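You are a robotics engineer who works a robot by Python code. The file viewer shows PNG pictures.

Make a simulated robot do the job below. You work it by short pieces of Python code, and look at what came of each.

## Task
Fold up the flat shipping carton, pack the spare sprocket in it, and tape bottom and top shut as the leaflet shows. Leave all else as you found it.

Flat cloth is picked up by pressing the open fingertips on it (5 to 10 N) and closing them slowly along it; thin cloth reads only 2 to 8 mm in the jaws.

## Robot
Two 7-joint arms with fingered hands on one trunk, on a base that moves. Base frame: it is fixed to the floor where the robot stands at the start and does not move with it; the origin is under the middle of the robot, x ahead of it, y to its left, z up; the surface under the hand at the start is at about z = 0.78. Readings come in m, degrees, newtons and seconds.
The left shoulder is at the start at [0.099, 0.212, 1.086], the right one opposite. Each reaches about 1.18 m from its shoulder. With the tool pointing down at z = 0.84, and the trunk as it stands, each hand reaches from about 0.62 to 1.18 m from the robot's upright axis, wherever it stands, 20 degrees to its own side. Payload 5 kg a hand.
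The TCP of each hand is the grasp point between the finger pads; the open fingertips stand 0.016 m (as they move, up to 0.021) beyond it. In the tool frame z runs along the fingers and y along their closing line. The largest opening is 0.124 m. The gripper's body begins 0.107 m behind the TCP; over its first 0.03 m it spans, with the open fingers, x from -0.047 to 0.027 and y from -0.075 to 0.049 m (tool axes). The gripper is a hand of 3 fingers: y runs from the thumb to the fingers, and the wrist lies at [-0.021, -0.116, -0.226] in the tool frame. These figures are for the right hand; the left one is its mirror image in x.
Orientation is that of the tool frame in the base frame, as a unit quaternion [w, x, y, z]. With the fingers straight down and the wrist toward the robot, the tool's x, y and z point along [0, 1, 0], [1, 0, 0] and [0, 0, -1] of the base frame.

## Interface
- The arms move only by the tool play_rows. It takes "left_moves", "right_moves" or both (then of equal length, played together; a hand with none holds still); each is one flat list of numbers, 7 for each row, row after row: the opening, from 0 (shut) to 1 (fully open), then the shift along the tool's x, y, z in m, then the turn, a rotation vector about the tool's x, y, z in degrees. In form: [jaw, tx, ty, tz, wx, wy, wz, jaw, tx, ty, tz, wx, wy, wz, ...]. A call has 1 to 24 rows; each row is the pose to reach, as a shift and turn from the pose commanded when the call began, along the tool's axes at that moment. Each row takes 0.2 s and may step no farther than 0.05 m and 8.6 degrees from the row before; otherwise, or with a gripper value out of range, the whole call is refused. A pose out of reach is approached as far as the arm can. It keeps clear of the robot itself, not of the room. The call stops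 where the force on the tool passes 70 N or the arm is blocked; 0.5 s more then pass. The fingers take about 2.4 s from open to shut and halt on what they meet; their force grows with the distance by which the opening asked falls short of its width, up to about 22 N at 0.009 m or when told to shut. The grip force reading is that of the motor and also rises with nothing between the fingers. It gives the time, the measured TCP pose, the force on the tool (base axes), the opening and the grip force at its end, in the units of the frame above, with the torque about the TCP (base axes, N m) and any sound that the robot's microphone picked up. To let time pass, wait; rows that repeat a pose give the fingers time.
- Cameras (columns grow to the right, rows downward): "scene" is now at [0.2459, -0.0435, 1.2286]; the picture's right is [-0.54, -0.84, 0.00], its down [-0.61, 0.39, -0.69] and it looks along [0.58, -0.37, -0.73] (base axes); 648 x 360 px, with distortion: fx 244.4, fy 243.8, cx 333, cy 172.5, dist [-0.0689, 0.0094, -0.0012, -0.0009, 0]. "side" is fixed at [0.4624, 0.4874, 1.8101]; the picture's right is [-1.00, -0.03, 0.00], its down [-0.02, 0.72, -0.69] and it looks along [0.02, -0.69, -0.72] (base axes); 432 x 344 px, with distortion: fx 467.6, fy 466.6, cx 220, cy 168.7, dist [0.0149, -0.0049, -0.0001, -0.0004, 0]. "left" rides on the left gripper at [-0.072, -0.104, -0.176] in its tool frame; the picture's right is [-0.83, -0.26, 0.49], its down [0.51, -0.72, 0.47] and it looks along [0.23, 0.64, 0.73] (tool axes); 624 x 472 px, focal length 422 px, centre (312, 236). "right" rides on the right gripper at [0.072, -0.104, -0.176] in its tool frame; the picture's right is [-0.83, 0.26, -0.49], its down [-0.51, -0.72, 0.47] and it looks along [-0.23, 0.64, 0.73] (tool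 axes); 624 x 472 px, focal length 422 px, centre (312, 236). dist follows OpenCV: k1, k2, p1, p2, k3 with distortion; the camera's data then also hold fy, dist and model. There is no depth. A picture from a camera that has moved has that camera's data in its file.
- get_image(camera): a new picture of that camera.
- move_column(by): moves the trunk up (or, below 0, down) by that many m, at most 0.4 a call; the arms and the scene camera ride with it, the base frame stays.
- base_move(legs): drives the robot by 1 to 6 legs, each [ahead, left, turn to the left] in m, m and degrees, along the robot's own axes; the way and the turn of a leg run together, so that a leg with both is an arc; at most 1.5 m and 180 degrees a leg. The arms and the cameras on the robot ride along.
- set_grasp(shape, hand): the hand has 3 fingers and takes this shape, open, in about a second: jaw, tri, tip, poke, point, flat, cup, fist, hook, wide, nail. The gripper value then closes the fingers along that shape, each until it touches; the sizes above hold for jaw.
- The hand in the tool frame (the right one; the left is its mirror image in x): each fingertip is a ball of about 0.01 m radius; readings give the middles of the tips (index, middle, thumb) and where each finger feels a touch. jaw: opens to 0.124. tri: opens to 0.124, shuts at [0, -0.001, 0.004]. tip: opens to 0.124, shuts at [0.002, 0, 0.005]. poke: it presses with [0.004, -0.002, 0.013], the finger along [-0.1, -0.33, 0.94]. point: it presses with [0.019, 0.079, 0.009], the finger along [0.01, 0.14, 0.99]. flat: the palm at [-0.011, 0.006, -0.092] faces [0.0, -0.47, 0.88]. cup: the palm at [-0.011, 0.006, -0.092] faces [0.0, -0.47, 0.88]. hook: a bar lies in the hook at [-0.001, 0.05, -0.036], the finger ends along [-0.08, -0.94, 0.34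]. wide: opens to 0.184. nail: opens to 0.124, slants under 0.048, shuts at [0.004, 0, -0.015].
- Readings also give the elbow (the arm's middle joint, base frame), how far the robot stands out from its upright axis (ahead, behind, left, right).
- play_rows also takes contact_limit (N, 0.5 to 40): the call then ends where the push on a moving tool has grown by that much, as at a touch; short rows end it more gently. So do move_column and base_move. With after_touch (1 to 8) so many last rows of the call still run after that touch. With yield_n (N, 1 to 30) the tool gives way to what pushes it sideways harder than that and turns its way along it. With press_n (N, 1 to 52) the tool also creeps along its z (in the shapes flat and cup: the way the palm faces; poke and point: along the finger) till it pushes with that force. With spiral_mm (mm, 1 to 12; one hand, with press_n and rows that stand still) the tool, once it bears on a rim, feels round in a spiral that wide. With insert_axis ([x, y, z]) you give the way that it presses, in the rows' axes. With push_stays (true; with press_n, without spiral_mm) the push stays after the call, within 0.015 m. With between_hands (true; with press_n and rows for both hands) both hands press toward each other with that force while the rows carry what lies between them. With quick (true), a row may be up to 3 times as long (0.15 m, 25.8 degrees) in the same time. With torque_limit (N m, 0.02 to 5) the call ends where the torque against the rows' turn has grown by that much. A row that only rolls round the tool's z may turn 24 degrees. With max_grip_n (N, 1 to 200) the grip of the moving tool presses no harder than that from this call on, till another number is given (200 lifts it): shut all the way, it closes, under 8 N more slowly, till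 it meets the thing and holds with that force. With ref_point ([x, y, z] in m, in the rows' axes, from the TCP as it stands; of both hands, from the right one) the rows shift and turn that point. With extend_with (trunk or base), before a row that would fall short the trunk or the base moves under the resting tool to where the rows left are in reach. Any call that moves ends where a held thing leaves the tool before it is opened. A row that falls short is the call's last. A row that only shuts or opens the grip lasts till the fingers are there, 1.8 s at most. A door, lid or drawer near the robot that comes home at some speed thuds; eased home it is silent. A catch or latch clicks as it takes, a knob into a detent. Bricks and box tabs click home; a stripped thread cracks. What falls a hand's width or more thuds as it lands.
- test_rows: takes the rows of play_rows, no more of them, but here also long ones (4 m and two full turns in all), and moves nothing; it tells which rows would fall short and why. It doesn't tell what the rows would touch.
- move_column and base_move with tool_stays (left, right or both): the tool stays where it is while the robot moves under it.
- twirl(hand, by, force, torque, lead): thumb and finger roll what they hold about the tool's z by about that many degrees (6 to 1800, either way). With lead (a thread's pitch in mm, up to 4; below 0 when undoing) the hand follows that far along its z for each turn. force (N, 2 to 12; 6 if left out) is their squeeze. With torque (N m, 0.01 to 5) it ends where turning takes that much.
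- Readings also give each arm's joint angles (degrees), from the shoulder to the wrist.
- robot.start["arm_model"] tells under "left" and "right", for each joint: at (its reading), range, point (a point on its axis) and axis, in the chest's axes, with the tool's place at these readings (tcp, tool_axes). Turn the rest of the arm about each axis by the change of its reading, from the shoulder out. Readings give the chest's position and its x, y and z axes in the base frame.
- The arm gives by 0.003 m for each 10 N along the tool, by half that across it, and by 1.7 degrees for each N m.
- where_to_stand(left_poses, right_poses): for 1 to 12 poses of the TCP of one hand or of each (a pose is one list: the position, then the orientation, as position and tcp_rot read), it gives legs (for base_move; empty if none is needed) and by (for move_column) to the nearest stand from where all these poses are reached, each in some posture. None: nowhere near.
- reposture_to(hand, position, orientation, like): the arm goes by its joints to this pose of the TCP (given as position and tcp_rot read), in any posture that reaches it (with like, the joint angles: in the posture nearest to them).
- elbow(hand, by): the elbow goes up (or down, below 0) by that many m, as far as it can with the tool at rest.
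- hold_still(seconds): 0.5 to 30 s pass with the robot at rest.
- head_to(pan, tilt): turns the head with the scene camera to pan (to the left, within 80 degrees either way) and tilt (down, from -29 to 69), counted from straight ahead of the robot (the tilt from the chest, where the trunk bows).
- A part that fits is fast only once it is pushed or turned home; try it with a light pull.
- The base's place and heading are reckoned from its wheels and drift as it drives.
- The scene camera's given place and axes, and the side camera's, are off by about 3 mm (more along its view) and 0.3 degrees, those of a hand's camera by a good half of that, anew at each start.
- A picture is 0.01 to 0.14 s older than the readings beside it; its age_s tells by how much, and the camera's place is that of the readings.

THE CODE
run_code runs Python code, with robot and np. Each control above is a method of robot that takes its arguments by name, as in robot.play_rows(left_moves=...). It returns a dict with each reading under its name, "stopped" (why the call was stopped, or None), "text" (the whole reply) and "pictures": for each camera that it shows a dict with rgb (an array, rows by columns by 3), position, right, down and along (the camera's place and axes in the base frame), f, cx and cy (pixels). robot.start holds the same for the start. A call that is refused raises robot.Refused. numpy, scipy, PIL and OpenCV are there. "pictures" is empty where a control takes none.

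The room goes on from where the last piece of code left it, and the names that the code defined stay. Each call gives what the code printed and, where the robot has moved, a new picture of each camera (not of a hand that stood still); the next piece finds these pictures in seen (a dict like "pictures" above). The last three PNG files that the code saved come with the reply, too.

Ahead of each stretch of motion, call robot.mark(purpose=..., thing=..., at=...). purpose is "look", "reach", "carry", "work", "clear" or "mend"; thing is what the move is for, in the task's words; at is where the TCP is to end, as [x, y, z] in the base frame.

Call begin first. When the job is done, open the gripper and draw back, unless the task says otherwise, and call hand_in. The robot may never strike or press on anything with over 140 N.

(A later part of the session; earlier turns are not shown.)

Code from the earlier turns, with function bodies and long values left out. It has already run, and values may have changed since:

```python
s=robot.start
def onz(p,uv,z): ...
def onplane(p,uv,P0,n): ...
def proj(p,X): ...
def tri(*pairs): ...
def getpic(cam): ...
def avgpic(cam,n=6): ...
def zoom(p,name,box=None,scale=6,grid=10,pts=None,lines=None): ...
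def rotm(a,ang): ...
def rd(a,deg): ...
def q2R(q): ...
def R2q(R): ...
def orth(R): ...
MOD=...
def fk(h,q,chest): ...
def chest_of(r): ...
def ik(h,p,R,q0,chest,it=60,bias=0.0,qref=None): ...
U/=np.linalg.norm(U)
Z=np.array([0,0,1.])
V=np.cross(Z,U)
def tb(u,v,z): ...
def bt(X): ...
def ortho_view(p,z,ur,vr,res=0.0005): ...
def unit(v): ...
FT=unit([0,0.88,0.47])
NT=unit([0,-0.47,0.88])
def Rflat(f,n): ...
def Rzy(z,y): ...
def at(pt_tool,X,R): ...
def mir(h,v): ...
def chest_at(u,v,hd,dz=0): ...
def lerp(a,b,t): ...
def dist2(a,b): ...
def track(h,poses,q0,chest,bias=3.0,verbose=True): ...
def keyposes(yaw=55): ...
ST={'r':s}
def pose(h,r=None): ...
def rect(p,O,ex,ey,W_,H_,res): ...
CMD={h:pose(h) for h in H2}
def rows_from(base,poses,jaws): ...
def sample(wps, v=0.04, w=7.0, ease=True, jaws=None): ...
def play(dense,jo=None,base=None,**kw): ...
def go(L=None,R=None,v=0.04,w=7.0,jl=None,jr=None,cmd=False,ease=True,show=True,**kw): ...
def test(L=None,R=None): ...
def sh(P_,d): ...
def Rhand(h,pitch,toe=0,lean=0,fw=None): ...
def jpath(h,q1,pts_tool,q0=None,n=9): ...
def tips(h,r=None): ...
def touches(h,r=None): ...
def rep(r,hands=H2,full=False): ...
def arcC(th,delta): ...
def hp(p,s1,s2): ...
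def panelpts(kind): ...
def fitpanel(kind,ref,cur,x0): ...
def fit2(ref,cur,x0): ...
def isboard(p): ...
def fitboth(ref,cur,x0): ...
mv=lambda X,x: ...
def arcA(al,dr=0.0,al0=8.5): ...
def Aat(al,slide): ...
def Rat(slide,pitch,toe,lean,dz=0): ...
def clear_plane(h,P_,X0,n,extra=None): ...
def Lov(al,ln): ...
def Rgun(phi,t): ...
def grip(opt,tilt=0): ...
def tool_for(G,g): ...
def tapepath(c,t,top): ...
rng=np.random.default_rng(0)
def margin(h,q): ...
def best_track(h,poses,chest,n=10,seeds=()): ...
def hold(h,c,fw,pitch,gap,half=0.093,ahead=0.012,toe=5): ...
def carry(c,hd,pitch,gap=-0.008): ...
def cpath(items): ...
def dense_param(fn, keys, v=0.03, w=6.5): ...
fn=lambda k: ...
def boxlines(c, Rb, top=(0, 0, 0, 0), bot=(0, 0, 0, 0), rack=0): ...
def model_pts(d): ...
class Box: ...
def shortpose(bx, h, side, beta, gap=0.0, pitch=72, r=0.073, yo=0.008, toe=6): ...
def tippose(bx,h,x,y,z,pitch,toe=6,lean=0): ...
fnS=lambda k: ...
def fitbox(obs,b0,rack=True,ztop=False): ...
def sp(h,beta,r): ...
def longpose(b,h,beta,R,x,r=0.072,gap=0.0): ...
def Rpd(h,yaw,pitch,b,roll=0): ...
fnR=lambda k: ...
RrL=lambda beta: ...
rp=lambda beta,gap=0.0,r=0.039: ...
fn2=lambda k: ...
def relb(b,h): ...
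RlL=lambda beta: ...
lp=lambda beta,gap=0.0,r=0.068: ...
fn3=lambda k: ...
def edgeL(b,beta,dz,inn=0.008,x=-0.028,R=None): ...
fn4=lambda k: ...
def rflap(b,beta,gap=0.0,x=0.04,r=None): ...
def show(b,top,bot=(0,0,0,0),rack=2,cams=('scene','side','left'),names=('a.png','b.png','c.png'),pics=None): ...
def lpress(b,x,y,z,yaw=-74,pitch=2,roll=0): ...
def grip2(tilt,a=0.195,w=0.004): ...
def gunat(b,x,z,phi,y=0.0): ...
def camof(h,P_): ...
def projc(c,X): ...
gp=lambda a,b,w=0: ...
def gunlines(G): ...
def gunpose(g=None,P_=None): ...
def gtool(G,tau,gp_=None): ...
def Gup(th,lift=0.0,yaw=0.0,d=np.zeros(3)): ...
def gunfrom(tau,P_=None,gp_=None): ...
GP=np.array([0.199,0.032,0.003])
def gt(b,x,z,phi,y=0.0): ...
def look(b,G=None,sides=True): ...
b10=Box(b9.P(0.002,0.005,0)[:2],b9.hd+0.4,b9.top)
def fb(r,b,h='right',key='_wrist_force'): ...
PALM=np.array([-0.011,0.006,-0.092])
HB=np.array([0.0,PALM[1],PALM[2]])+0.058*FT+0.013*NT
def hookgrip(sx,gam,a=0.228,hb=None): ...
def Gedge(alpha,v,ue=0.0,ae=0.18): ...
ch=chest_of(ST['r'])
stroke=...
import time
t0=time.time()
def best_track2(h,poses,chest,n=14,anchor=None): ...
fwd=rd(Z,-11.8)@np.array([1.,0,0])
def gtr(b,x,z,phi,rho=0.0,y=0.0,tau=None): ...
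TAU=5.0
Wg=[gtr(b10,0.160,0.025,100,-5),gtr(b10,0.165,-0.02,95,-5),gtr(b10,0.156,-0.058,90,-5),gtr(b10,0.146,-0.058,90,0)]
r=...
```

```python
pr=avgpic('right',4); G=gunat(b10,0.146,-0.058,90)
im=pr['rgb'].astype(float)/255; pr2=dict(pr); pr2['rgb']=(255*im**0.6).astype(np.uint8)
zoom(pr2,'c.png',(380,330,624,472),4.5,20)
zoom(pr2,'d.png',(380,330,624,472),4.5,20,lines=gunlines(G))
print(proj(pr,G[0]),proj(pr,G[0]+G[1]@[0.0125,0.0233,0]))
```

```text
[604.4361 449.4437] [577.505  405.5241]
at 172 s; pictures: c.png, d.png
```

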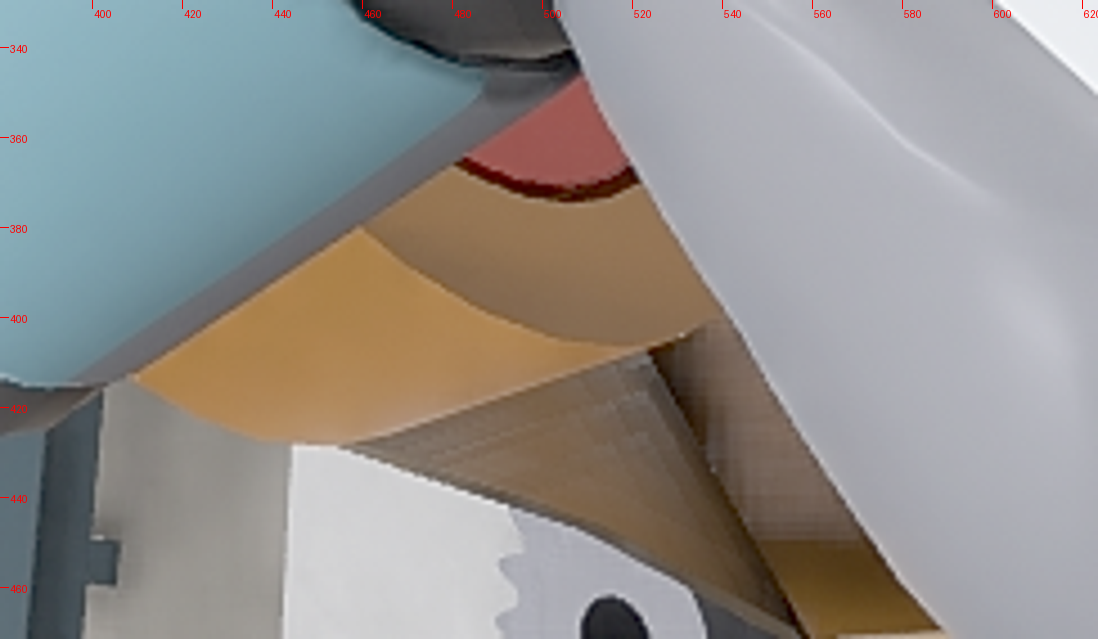

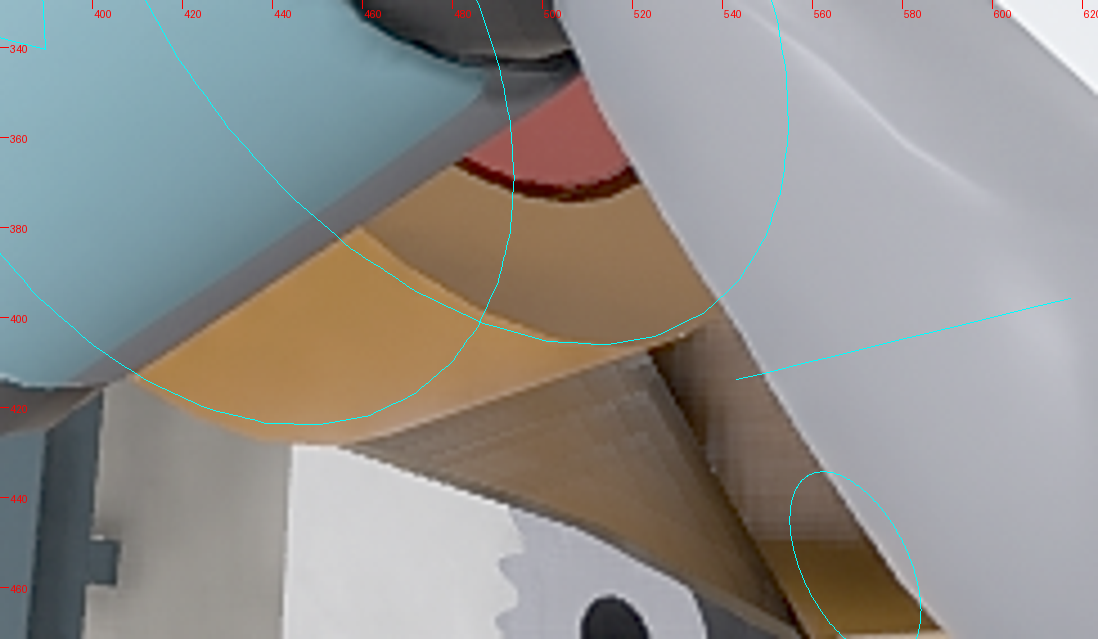

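```python
def ex(r): return [ (k,v) for k,v in r.items() if k not in s and 'touch' not in k and 'allow' not in k and 'mean' not in k and k not in('pictures','text')]
for rho in (17,21):
    P0=gtr(b10,0.146,-0.058,90,rho)
    r=play({'right':[lerp(CMD['right'],P0,0.5),P0]},base={'right':CMD['right']})
    print(rho,fb(r,b10),r['right_fingertips'],r['right_touch'],r['right_gripper_force'],ex(r))
    if fb(r,b10)[1][1]<-0.9 or r['right_fingertips'][2][0]<-0.008: break
P1=gtr(b10,0.146,-0.04,88,rho)
r=play({'right':[lerp(CMD['right'],P1,t) for t in (0.33,0.66,1,1,1)]},base={'right':CMD['right']})
print(fb(r,b10),fb(r,b10,key='_mean force')[0],r['right_fingertips'],r['right_touch'],r['right_gripper_force'],ex(r))
ps,pd_=look(b10,G=gunat(b10,0.146,-0.04,88))
```

```text
17 (array([ 2.42,  0.01, -4.2 ]), array([-0.044, -0.439, -0.04 ])) [[0.0089, 0.015, 0.0036], [-0.015, 0.0227, 0.005], [-0.0028, -0.0194, 0.0028]] [[0.0067, 0.0092, 0.0035], [-0.0165, 0.0152, 0.005], [-0.0015, -0.0119, 0.0045]] 21.7 []
21 (array([ 4.4 ,  0.27, -3.4 ]), array([-0.081, -0.696, -0.09 ])) [[0.0089, 0.015, 0.0036], [-0.0161, 0.0225, 0.0056], [-0.0037, -0.019, 0.0035]] [[0.0069, 0.0095, 0.0038], [-0.0169, 0.0164, 0.0044], [-0.0011, -0.0124, 0.0042]] 22.1 []
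(array([ 4.09,  0.33, -3.3 ]), array([-0.04 , -0.701, -0.07 ])) [ 3.7  -0.12 -3.73] [[0.0089, 0.015, 0.0036], [-0.0161, 0.0225, 0.0056], [-0.0037, -0.019, 0.0035]] [[0.0072, 0.0083, 0.004], [-0.0181, 0.017, 0.0045], [-0.0009, -0.0121, 0.0045]] 22.3 []
at 176 s; pictures: scene, right, side, a.png, b.png
```

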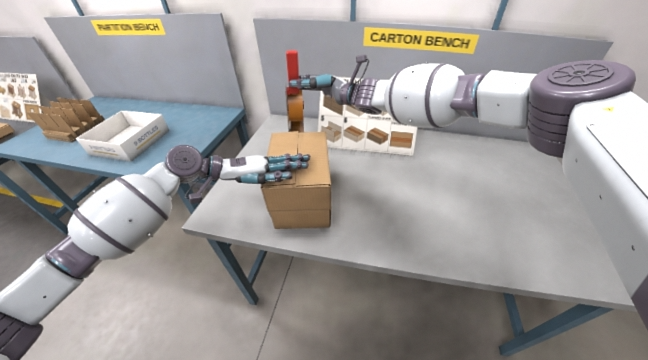

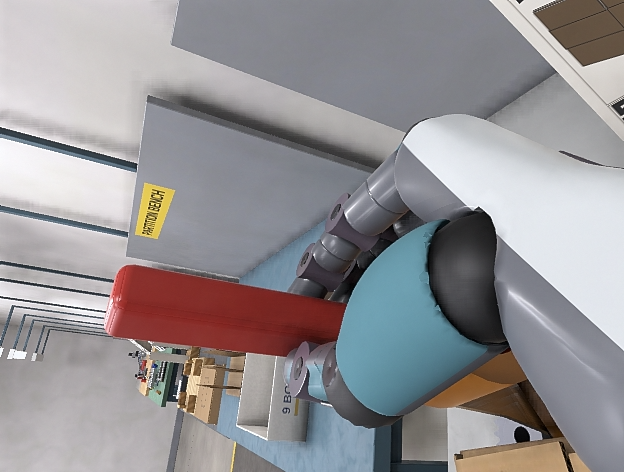

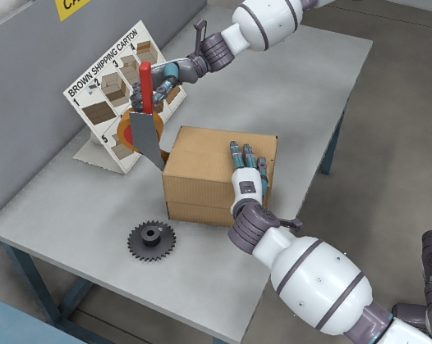

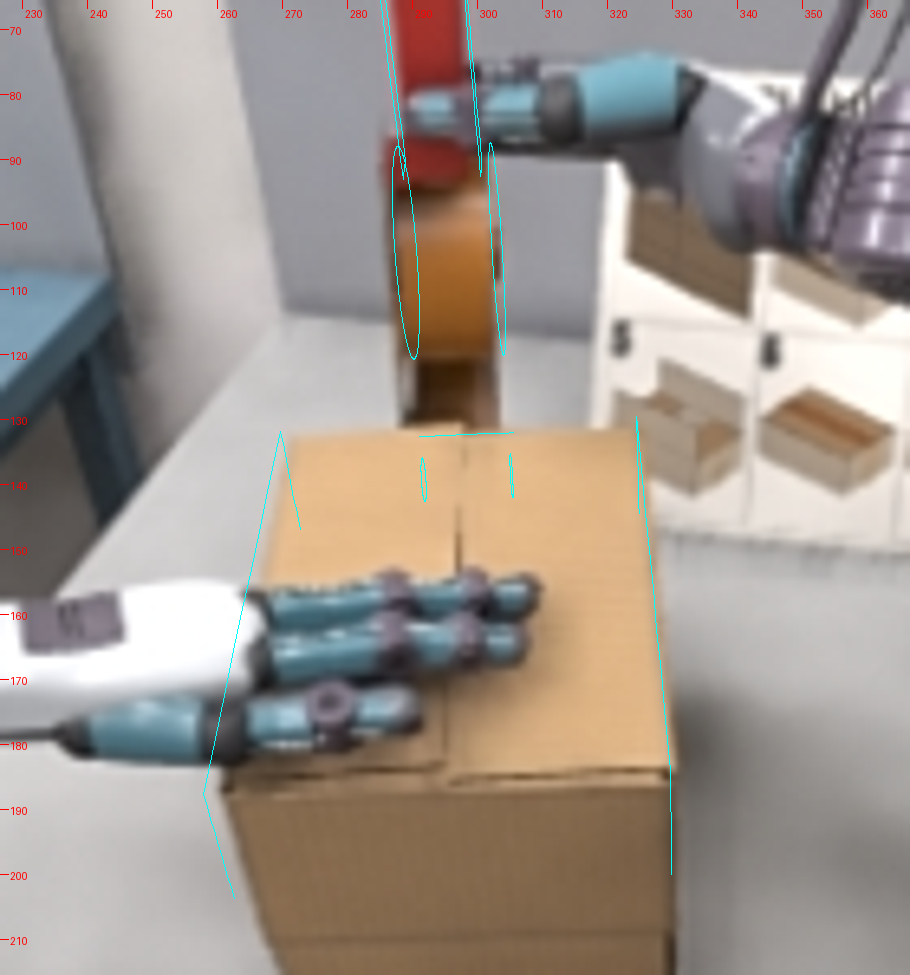

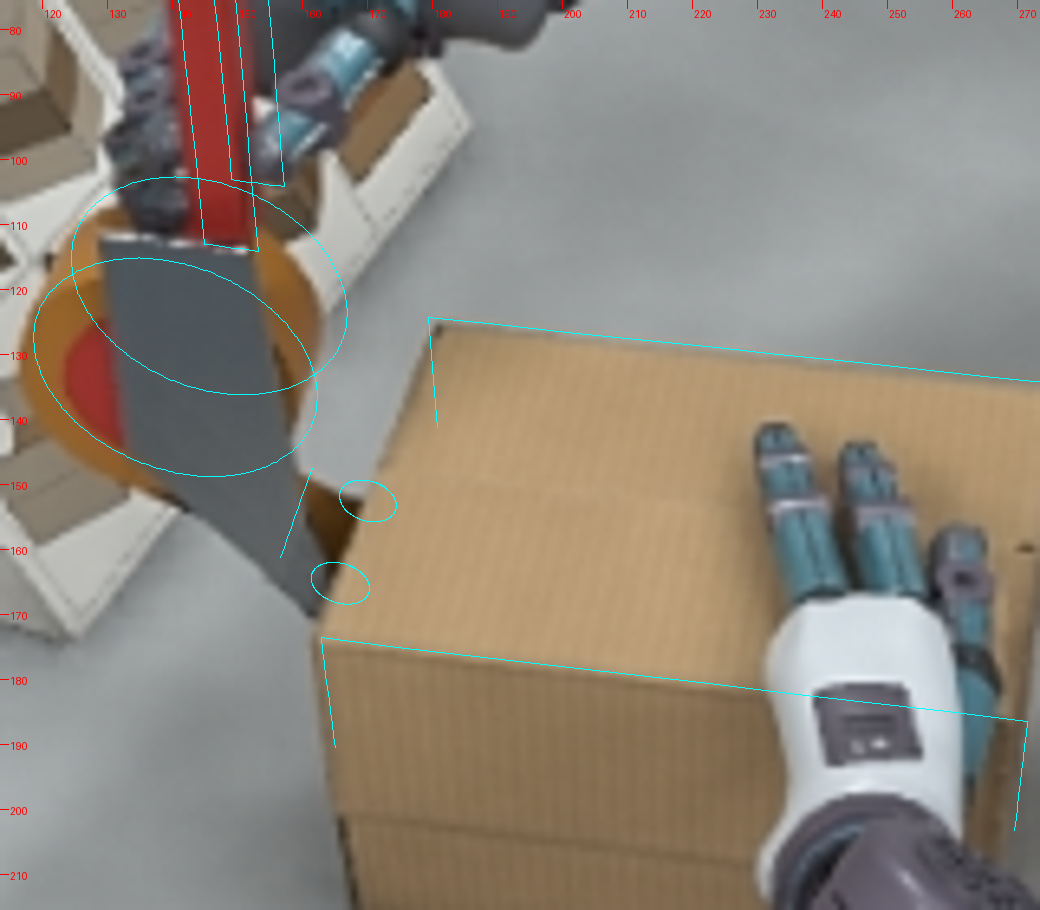

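```python
YO=-0.003
P1=gtr(b10,0.146,-0.058,88,21,YO)
r=play({'right':[lerp(CMD['right'],P1,t) for t in (0.5,1)]},base={'right':CMD['right']}); Mp=fb(r,b10)[1][1]; print(fb(r,b10))
for rho in (24,27,30):
    P0=gtr(b10,0.146,-0.058,88,rho,YO)
    r=play({'right':[lerp(CMD['right'],P0,0.5),P0]},base={'right':CMD['right']}); M=fb(r,b10)[1][1]
    print(rho,fb(r,b10),r['right_fingertips'],r['right_touch'],r['right_gripper_force'],ex(r),r['right_joint angles'][6])
    if M<-1.1 or r['right_fingertips'][2][0]<-0.008 or M>Mp-0.03: break
    Mp=M
P1=gtr(b10,0.146,-0.035,87,rho,YO)
r=play({'right':[lerp(CMD['right'],P1,t) for t in (0.25,0.5,0.75,1)]},base={'right':CMD['right']})
print(fb(r,b10),r['right_fingertips'],r['right_touch'],r['right_gripper_force'],ex(r)); print(fb(r,b10,'left'))
ps,pd_=look(b10,G=gunat(b10,0.146,-0.035,87))
```

```text
(array([ 3.67, -0.33, -3.9 ]), array([-0.049, -0.712, -0.09 ]))
24 (array([ 4.17, -0.26, -3.9 ]), array([-0.087, -0.647, -0.06 ])) [[0.0072, 0.015, 0.0035], [-0.0145, 0.0238, 0.0068], [-0.0044, -0.0212, 0.0028]] [[0.0057, 0.0087, 0.0048], [-0.0183, 0.018, 0.0057], [-0.0016, -0.0129, 0.0041]] 21.9 [] 159.2
(array([ 3.77, -0.32, -4.2 ]), array([-0.051, -0.692, -0.11 ])) [[0.0072, 0.015, 0.0035], [-0.0145, 0.0238, 0.0068], [-0.0044, -0.0212, 0.0028]] [[0.0056, 0.0084, 0.0042], [-0.0182, 0.0173, 0.0038], [-0.0014, -0.013, 0.0036]] 22.1 []
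(array([ 0.07,  0.21, 22.9 ]), array([-0.302,  0.384,  0.05 ]))
at 179 s; pictures: scene, right, side, a.png, b.png
```

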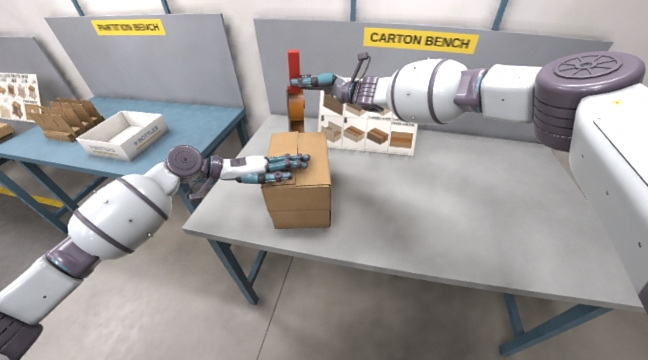

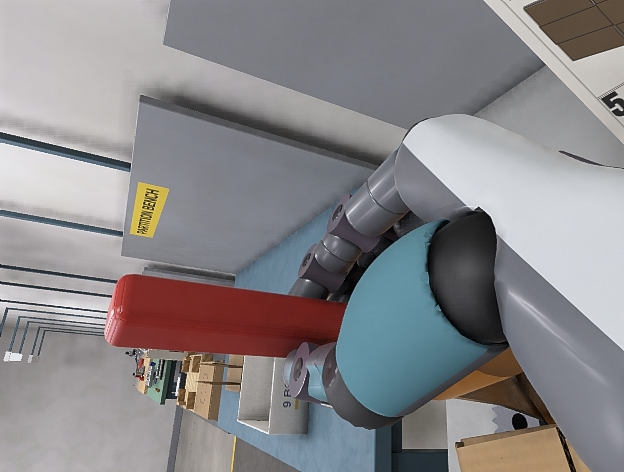

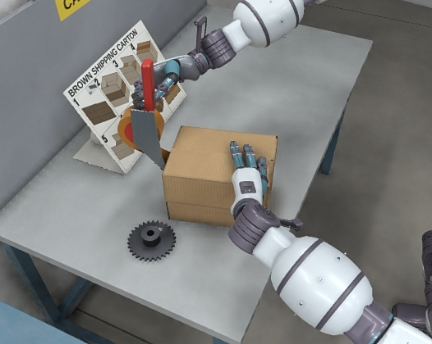

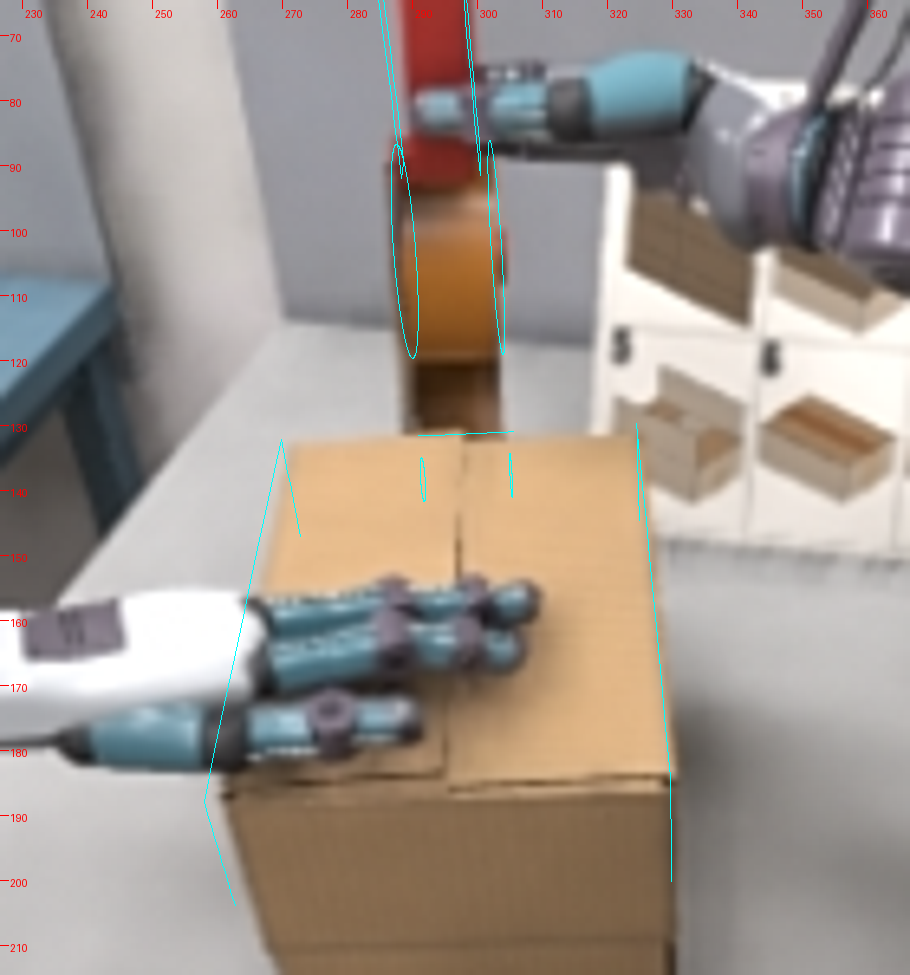

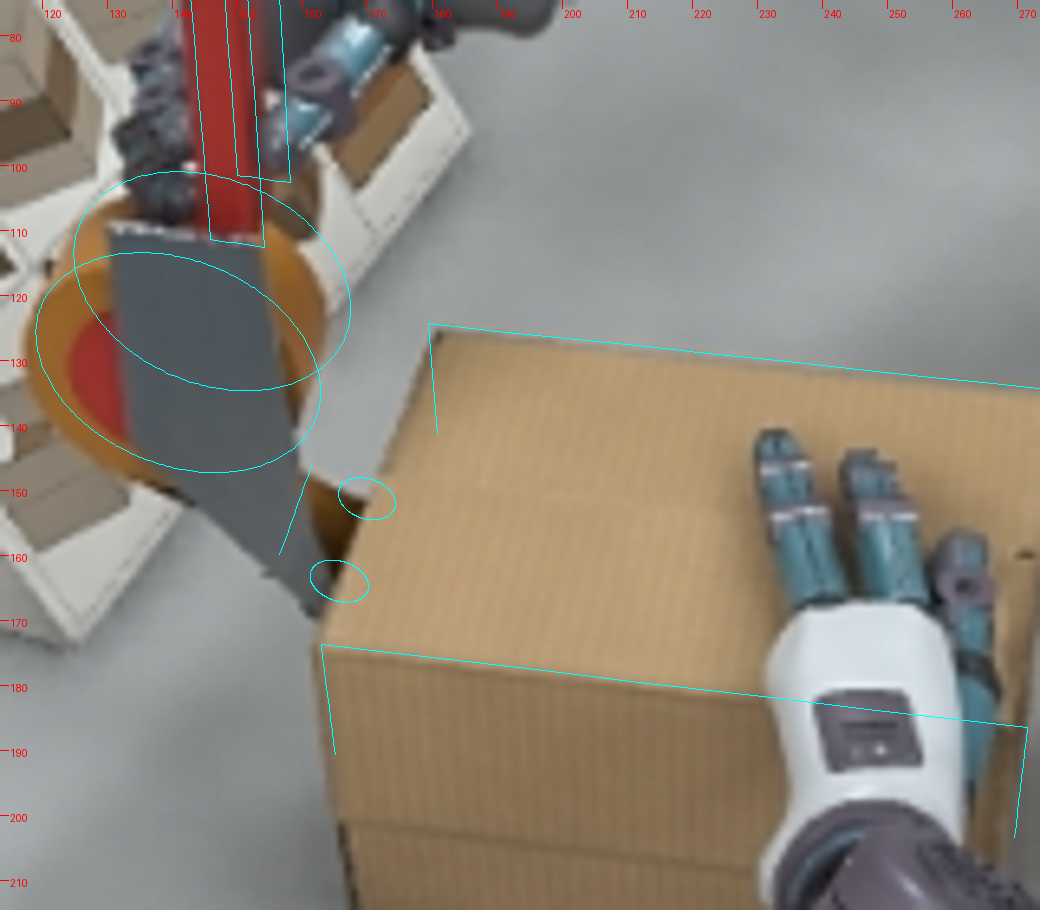

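```python
r=go(R=[gtr(b10,0.146,-0.008,87,23,YO)],cmd=True,v=0.008,show=False); print(fb(r,b10),ex(r))
r=go(R=[gtr(b10,0.147,-0.006,92,6,YO),gtr(b10,0.147,0.012,96,2,YO),gtr(b10,0.147,0.032,98,0,YO)],cmd=True,v=0.008,w=5,show=False); print(fb(r,b10),r['right_fingertips'],ex(r))
ps,pd_=look(b10,sides=False)
```

```text
(array([ 4.98, -0.26, -3.8 ]), array([-0.042, -0.61 , -0.04 ])) []
(array([ 0.  , -0.81, -4.5 ]), array([-0.01 , -0.001,  0.03 ])) [[0.0084, 0.0181, 0.0052], [-0.0158, 0.0175, 0.0037], [0.0068, -0.018, 0.0025]] []
at 183 s; pictures: scene, right, side, a.png, b.png
```

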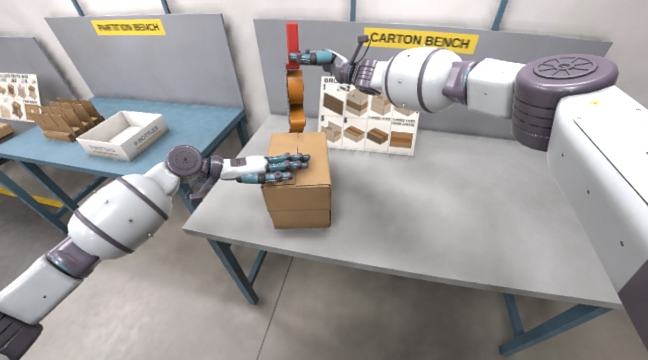

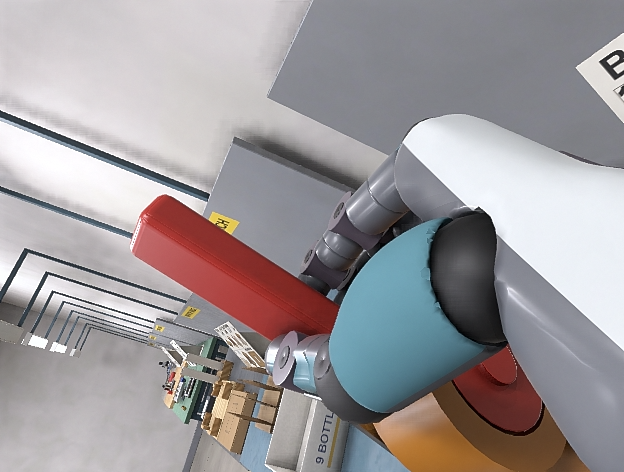

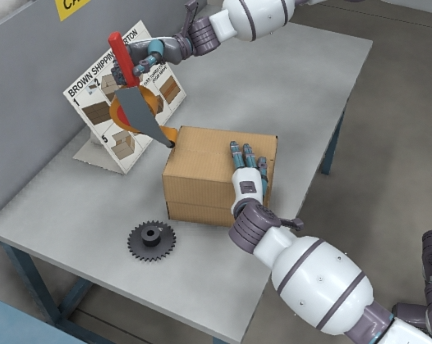

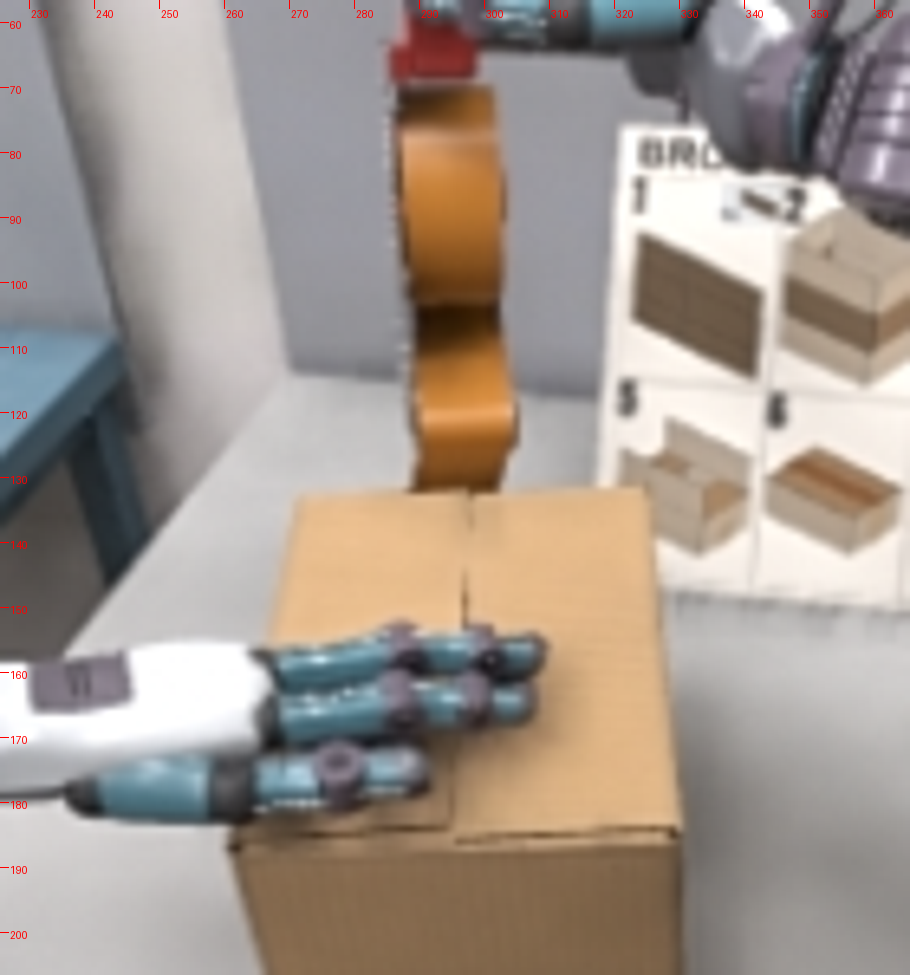

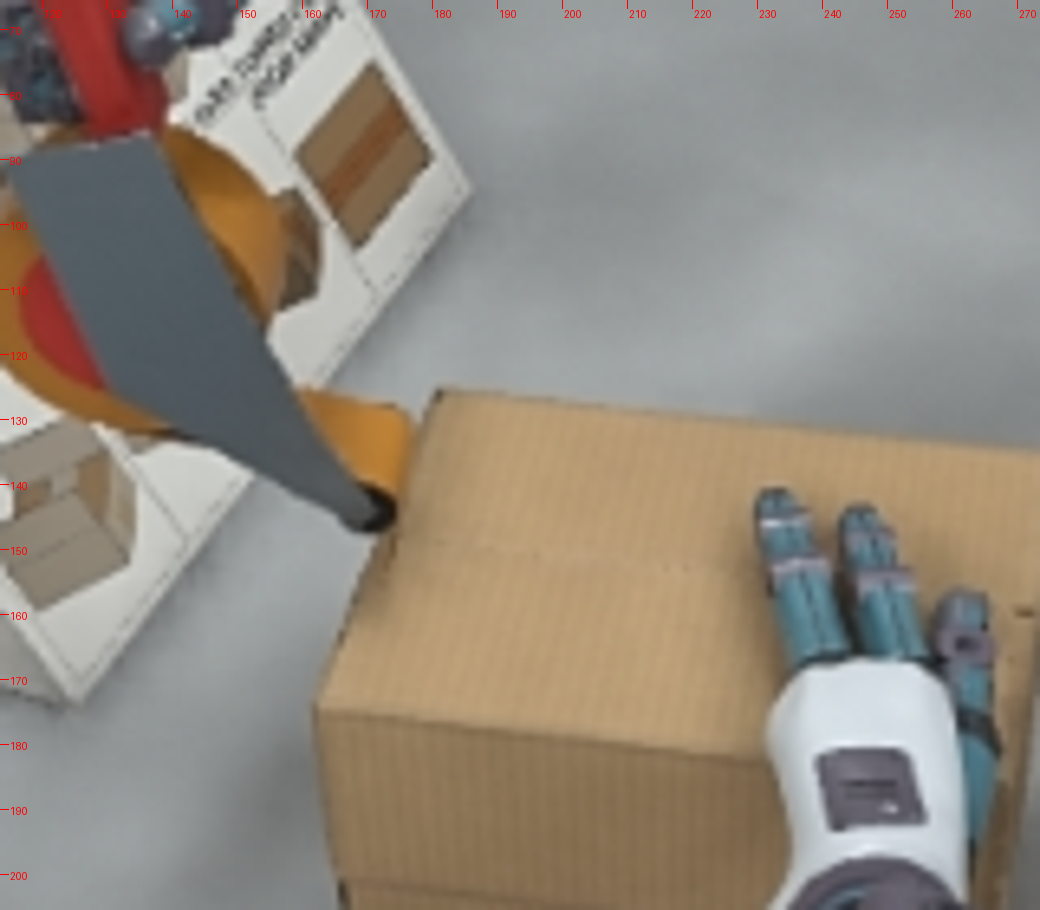

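```python
zoom(ps,'a.png',(275,100,320,140),20,5); zoom(pd_,'b.png',(150,115,195,165),18,5)
E1,e1=tri((pd_,(170.6,144.2)),(ps,(289.4,121.3))); E2,e2=tri((pd_,(173.7,131.3)),(ps,(305.0,121.0)))
P_=pose('right'); t1=P_[1].T@(E1-P_[0]); t2=P_[1].T@(E2-P_[0]); m_=(t1+t2)/2; print(t1,t2,e1,e2,m_,np.linalg.norm(m_[:2]),np.degrees(np.arctan2(-m_[1],-m_[0])), b10.inv((E1+E2)/2))
# box corners by the same two cameras
for nm,a,b in (('far right',(180.4,125.6),(324.6,131.6)),('far left',(162.0,174.3),(271.2,133.0)),('seam far',(173,148.6),(297.5,132.3))):
    X,e=tri((pd_,a),(ps,b)); print(nm,np.round(b10.inv(X),4),e)
```

```text
[-0.1936 -0.0523  0.0107] [-0.1917 -0.0479 -0.0404] [1.11, 0.84] [0.91, 0.7] [-0.1926 -0.0501 -0.0149] 0.19906597850604482 14.58662860600489 [ 0.1302 -0.0026  0.0394]
far right [ 0.1305 -0.0937 -0.0027] [0.24, 0.19]
far left [ 0.1368  0.0895 -0.0035] [0.05, 0.03]
seam far [ 0.1297 -0.001  -0.0008] [0.05, 0.03]
at 183 s; pictures: a.png, b.png
```

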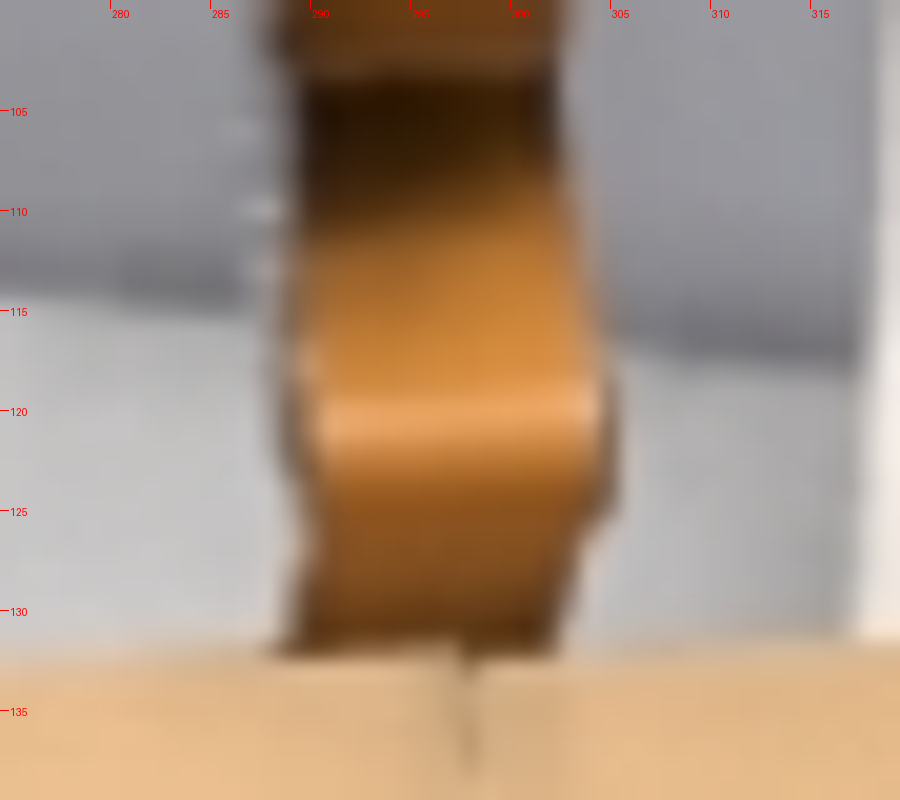

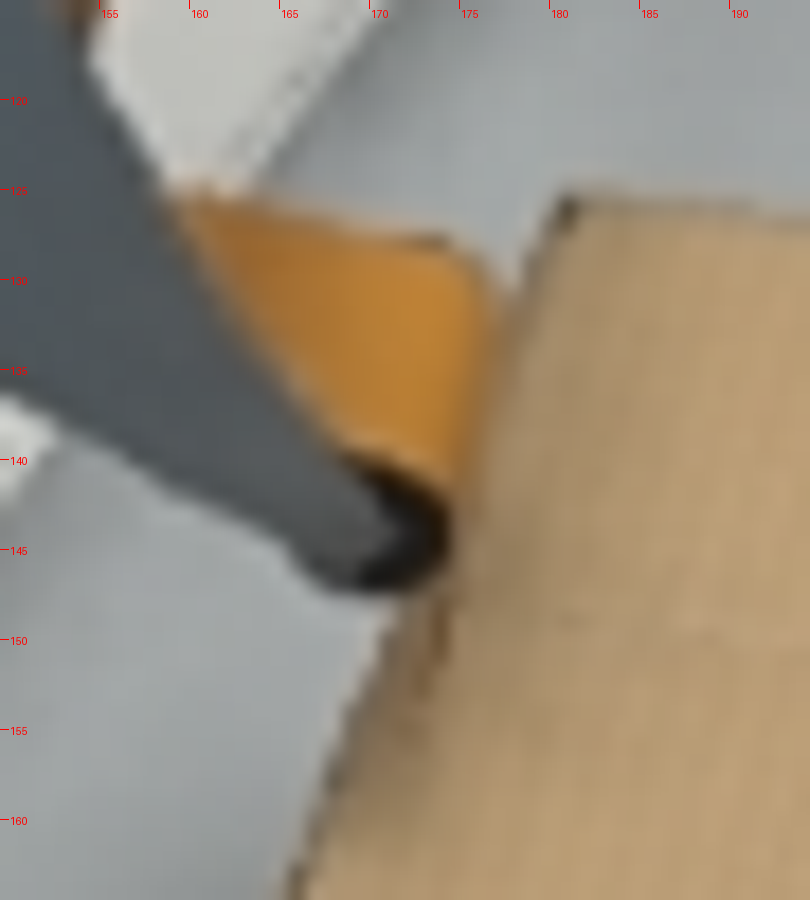

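```python
robot.mark(purpose='work',thing='tape on the bottom seam of the carton',at=gtr(b10,0.02,0.0145,55,17,-0.005)[0].tolist())
def gstroke(b,keys,v=0.015,w=4,**kw):
    d=dense_param(lambda k:{'right':gtr(b,*k)},keys,v,w)
    return play(d,base={'right':CMD['right']},**kw)
K0=(0.147,0.032,98,0,YO)
r=gstroke(b10,[K0,(0.150,0.008,98,-1,-0.003),(0.146,0.000,86,11,-0.004),(0.145,0.002,76,19,-0.005)]); print(fb(r,b10),r['right_fingertips'],ex(r))
r=gstroke(b10,[(0.145,0.002,76,19,-0.005),(0.139,0.011,66,19,-0.005),(0.128,0.0145,59,18,-0.005),(0.105,0.0145,56,17,-0.005)],v=0.012); print(fb(r,b10),r['right_fingertips'],ex(r))
ps,pd_=look(b10,G=gunat(b10,0.105,0.0145,56))
```

```text
(array([ 0.66,  0.39, -4.8 ]), array([-0.062, -0.22 , -0.03 ])) [[0.008, 0.015, 0.004], [-0.0161, 0.0225, 0.0053], [-0.0057, -0.0193, 0.0027]] []
(array([0.91, 0.02, 3.5 ]), array([-0.017, -0.567, -0.02 ])) [[0.008, 0.015, 0.004], [-0.0161, 0.0225, 0.0053], [-0.0031, -0.0199, 0.0025]] [('heard', 'rip')]
at 188 s; pictures: scene, right, left, side, a.png, b.png
```

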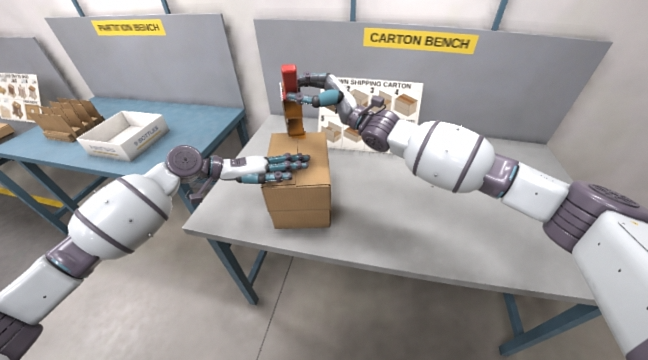

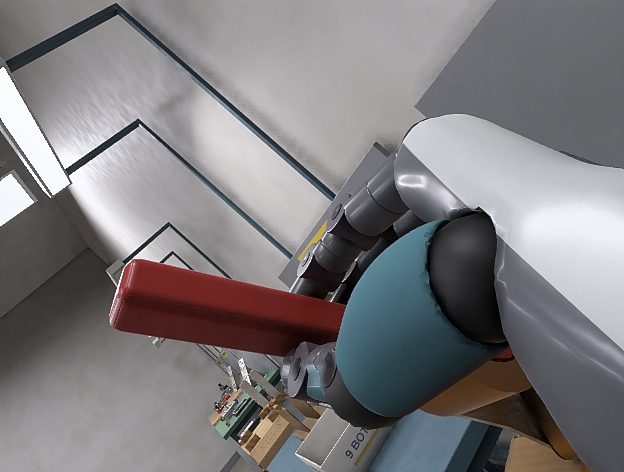

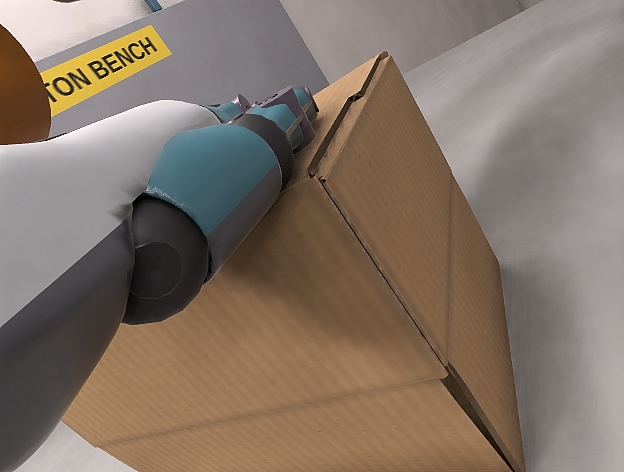

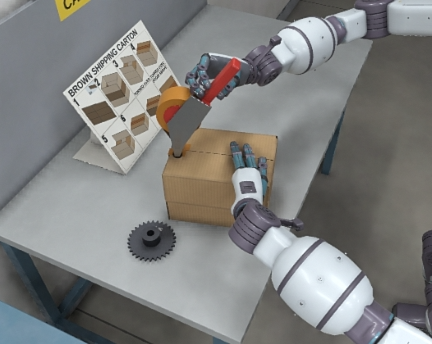

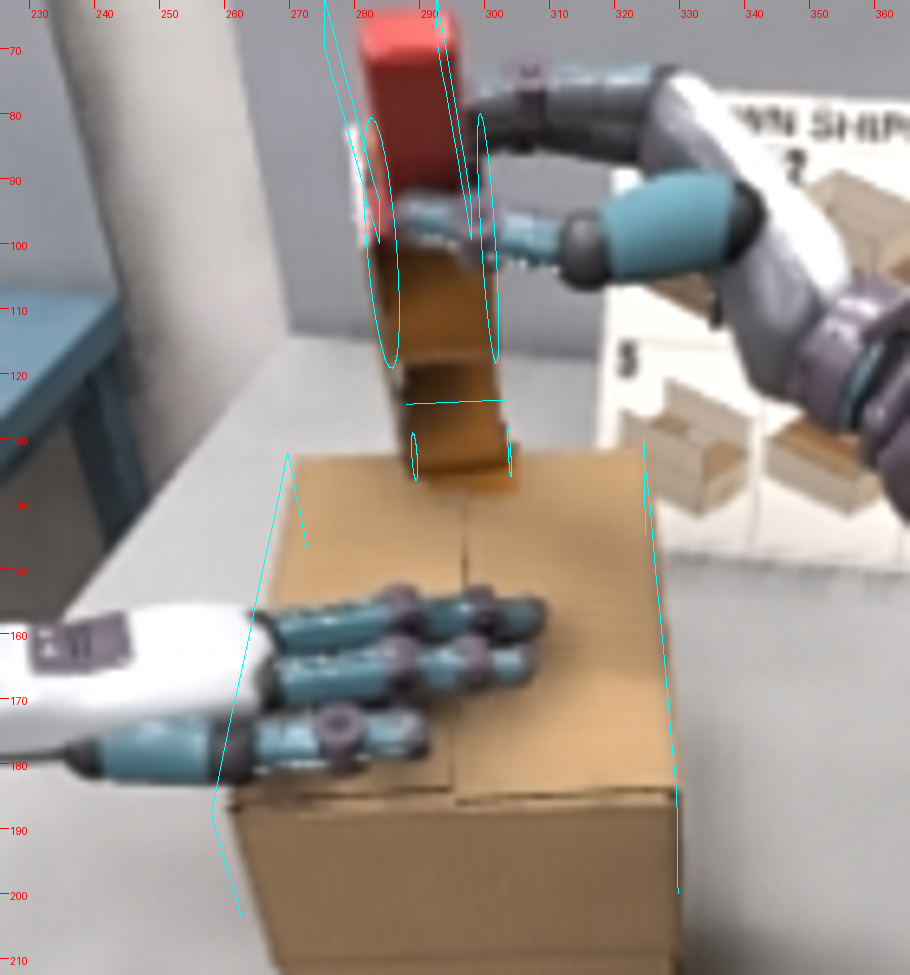

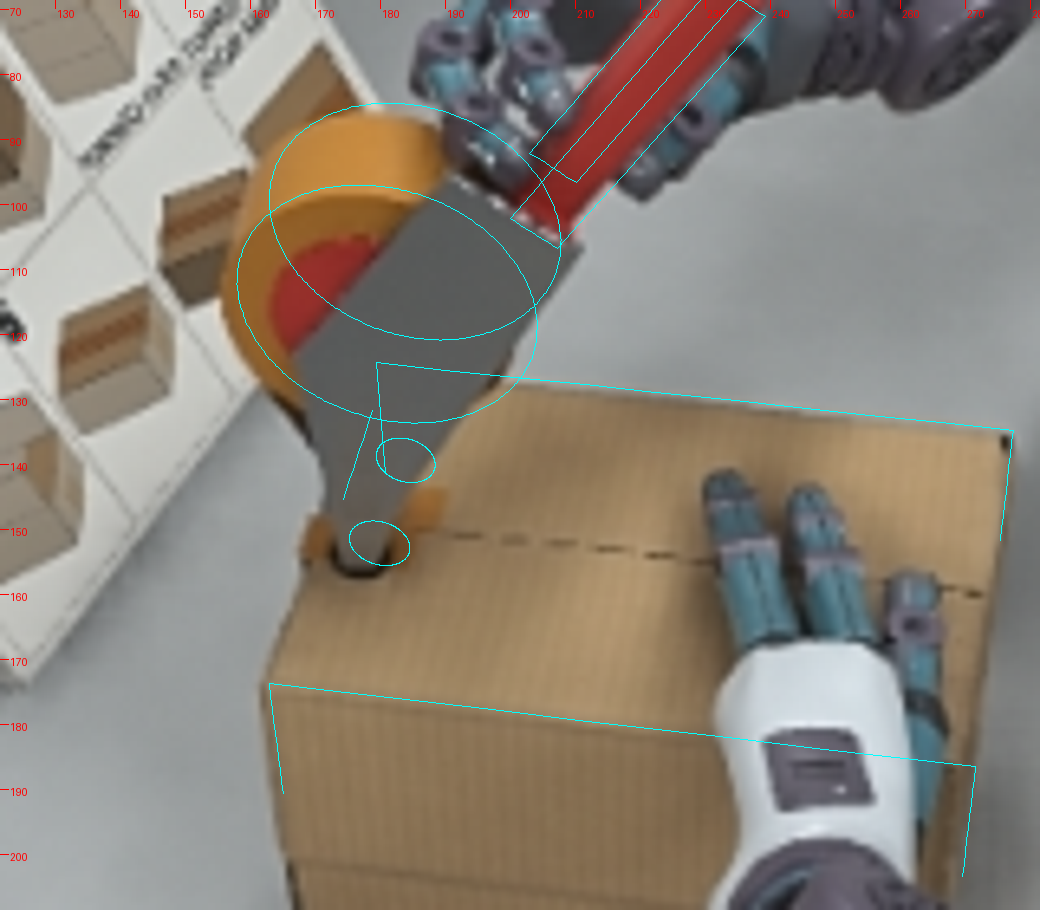

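```python
ps=avgpic('scene',8); pd_=avgpic('side',8); pr=avgpic('right',4)
zoom(ps,'a.png',(275,110,320,150),20,5); zoom(pd_,'b.png',(155,125,205,170),18,5)
im=pr['rgb'].astype(float)/255; pr2=dict(pr); pr2['rgb']=(255*im**0.6).astype(np.uint8)
zoom(pr2,'c.png',(420,350,624,472),5.5,20)
print(r['text'])
```

```text
time: 187.8
left_position: [0.4149, -0.2884, 0.899]
left_tcp_rot: [0.238, 0.968, 0.08, 0.012]
left_wrist_force: [0.6, -0.1, 20.9]
left_moment: [-0.17, 0.5, 0.1]
left_width: 0.0001
left_gripper_force: 0.0
left_shape: flat
left_fingertips: [[-0.016, 0.1197, -0.0302], [0.0147, 0.1311, -0.0242], [-0.0452, 0.0713, -0.0578]]
left_touch: [[-0.0165, 0.1146, -0.0228], [0.0147, 0.1275, -0.0169], [-0.0311, 0.0046, -0.0806]]
left_joint angles: [57.0, 50.0, -35.5, 99.3, 105.4, -50.9, -53.2]
left_elbow: [0.0587, 0.1891, 1.002]
right_position: [0.4986, -0.3725, 1.1708]
right_tcp_rot: [-0.404, 0.424, 0.527, 0.616]
right_wrist_force: [0.9, -0.1, 3.5]
right_moment: [-0.09, -0.56, -0.02]
right_width: 0.018
right_gripper_force: 21.8
right_shape: jaw
right_fingertips: [[0.008, 0.015, 0.004], [-0.0161, 0.0225, 0.0053], [-0.0031, -0.0199, 0.0025]]
right_touch: [[0.006, 0.0079, 0.003], [-0.0181, 0.0158, 0.0037], [-0.0008, -0.0138, 0.0034]]
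right_joint angles: [90.2, 35.1, -74.4, 91.8, 45.1, 14.8, 104.3]
right_elbow: [0.0239, -0.8506, 1.0945]
right joints allow a turn about the tool's z of: [60.0, -340.0]
trunk travel left (down, up): [-0.454, 0.109]
robot x, y, heading: [-0.3161, -0.3075, -11.8]
stands out: [0.888, 0.26, 0.661, 0.549]
chest position: [-0.2698, -0.3213, 1.269]
chest axes: [[0.8864, -0.1859, -0.424], [0.2054, 0.9787, 0.0004], [0.4149, -0.0875, 0.9057]]
head pan, tilt: [0.0, 42.1]
heard: rip
at 188 s; pictures: a.png, b.png, c.png
```

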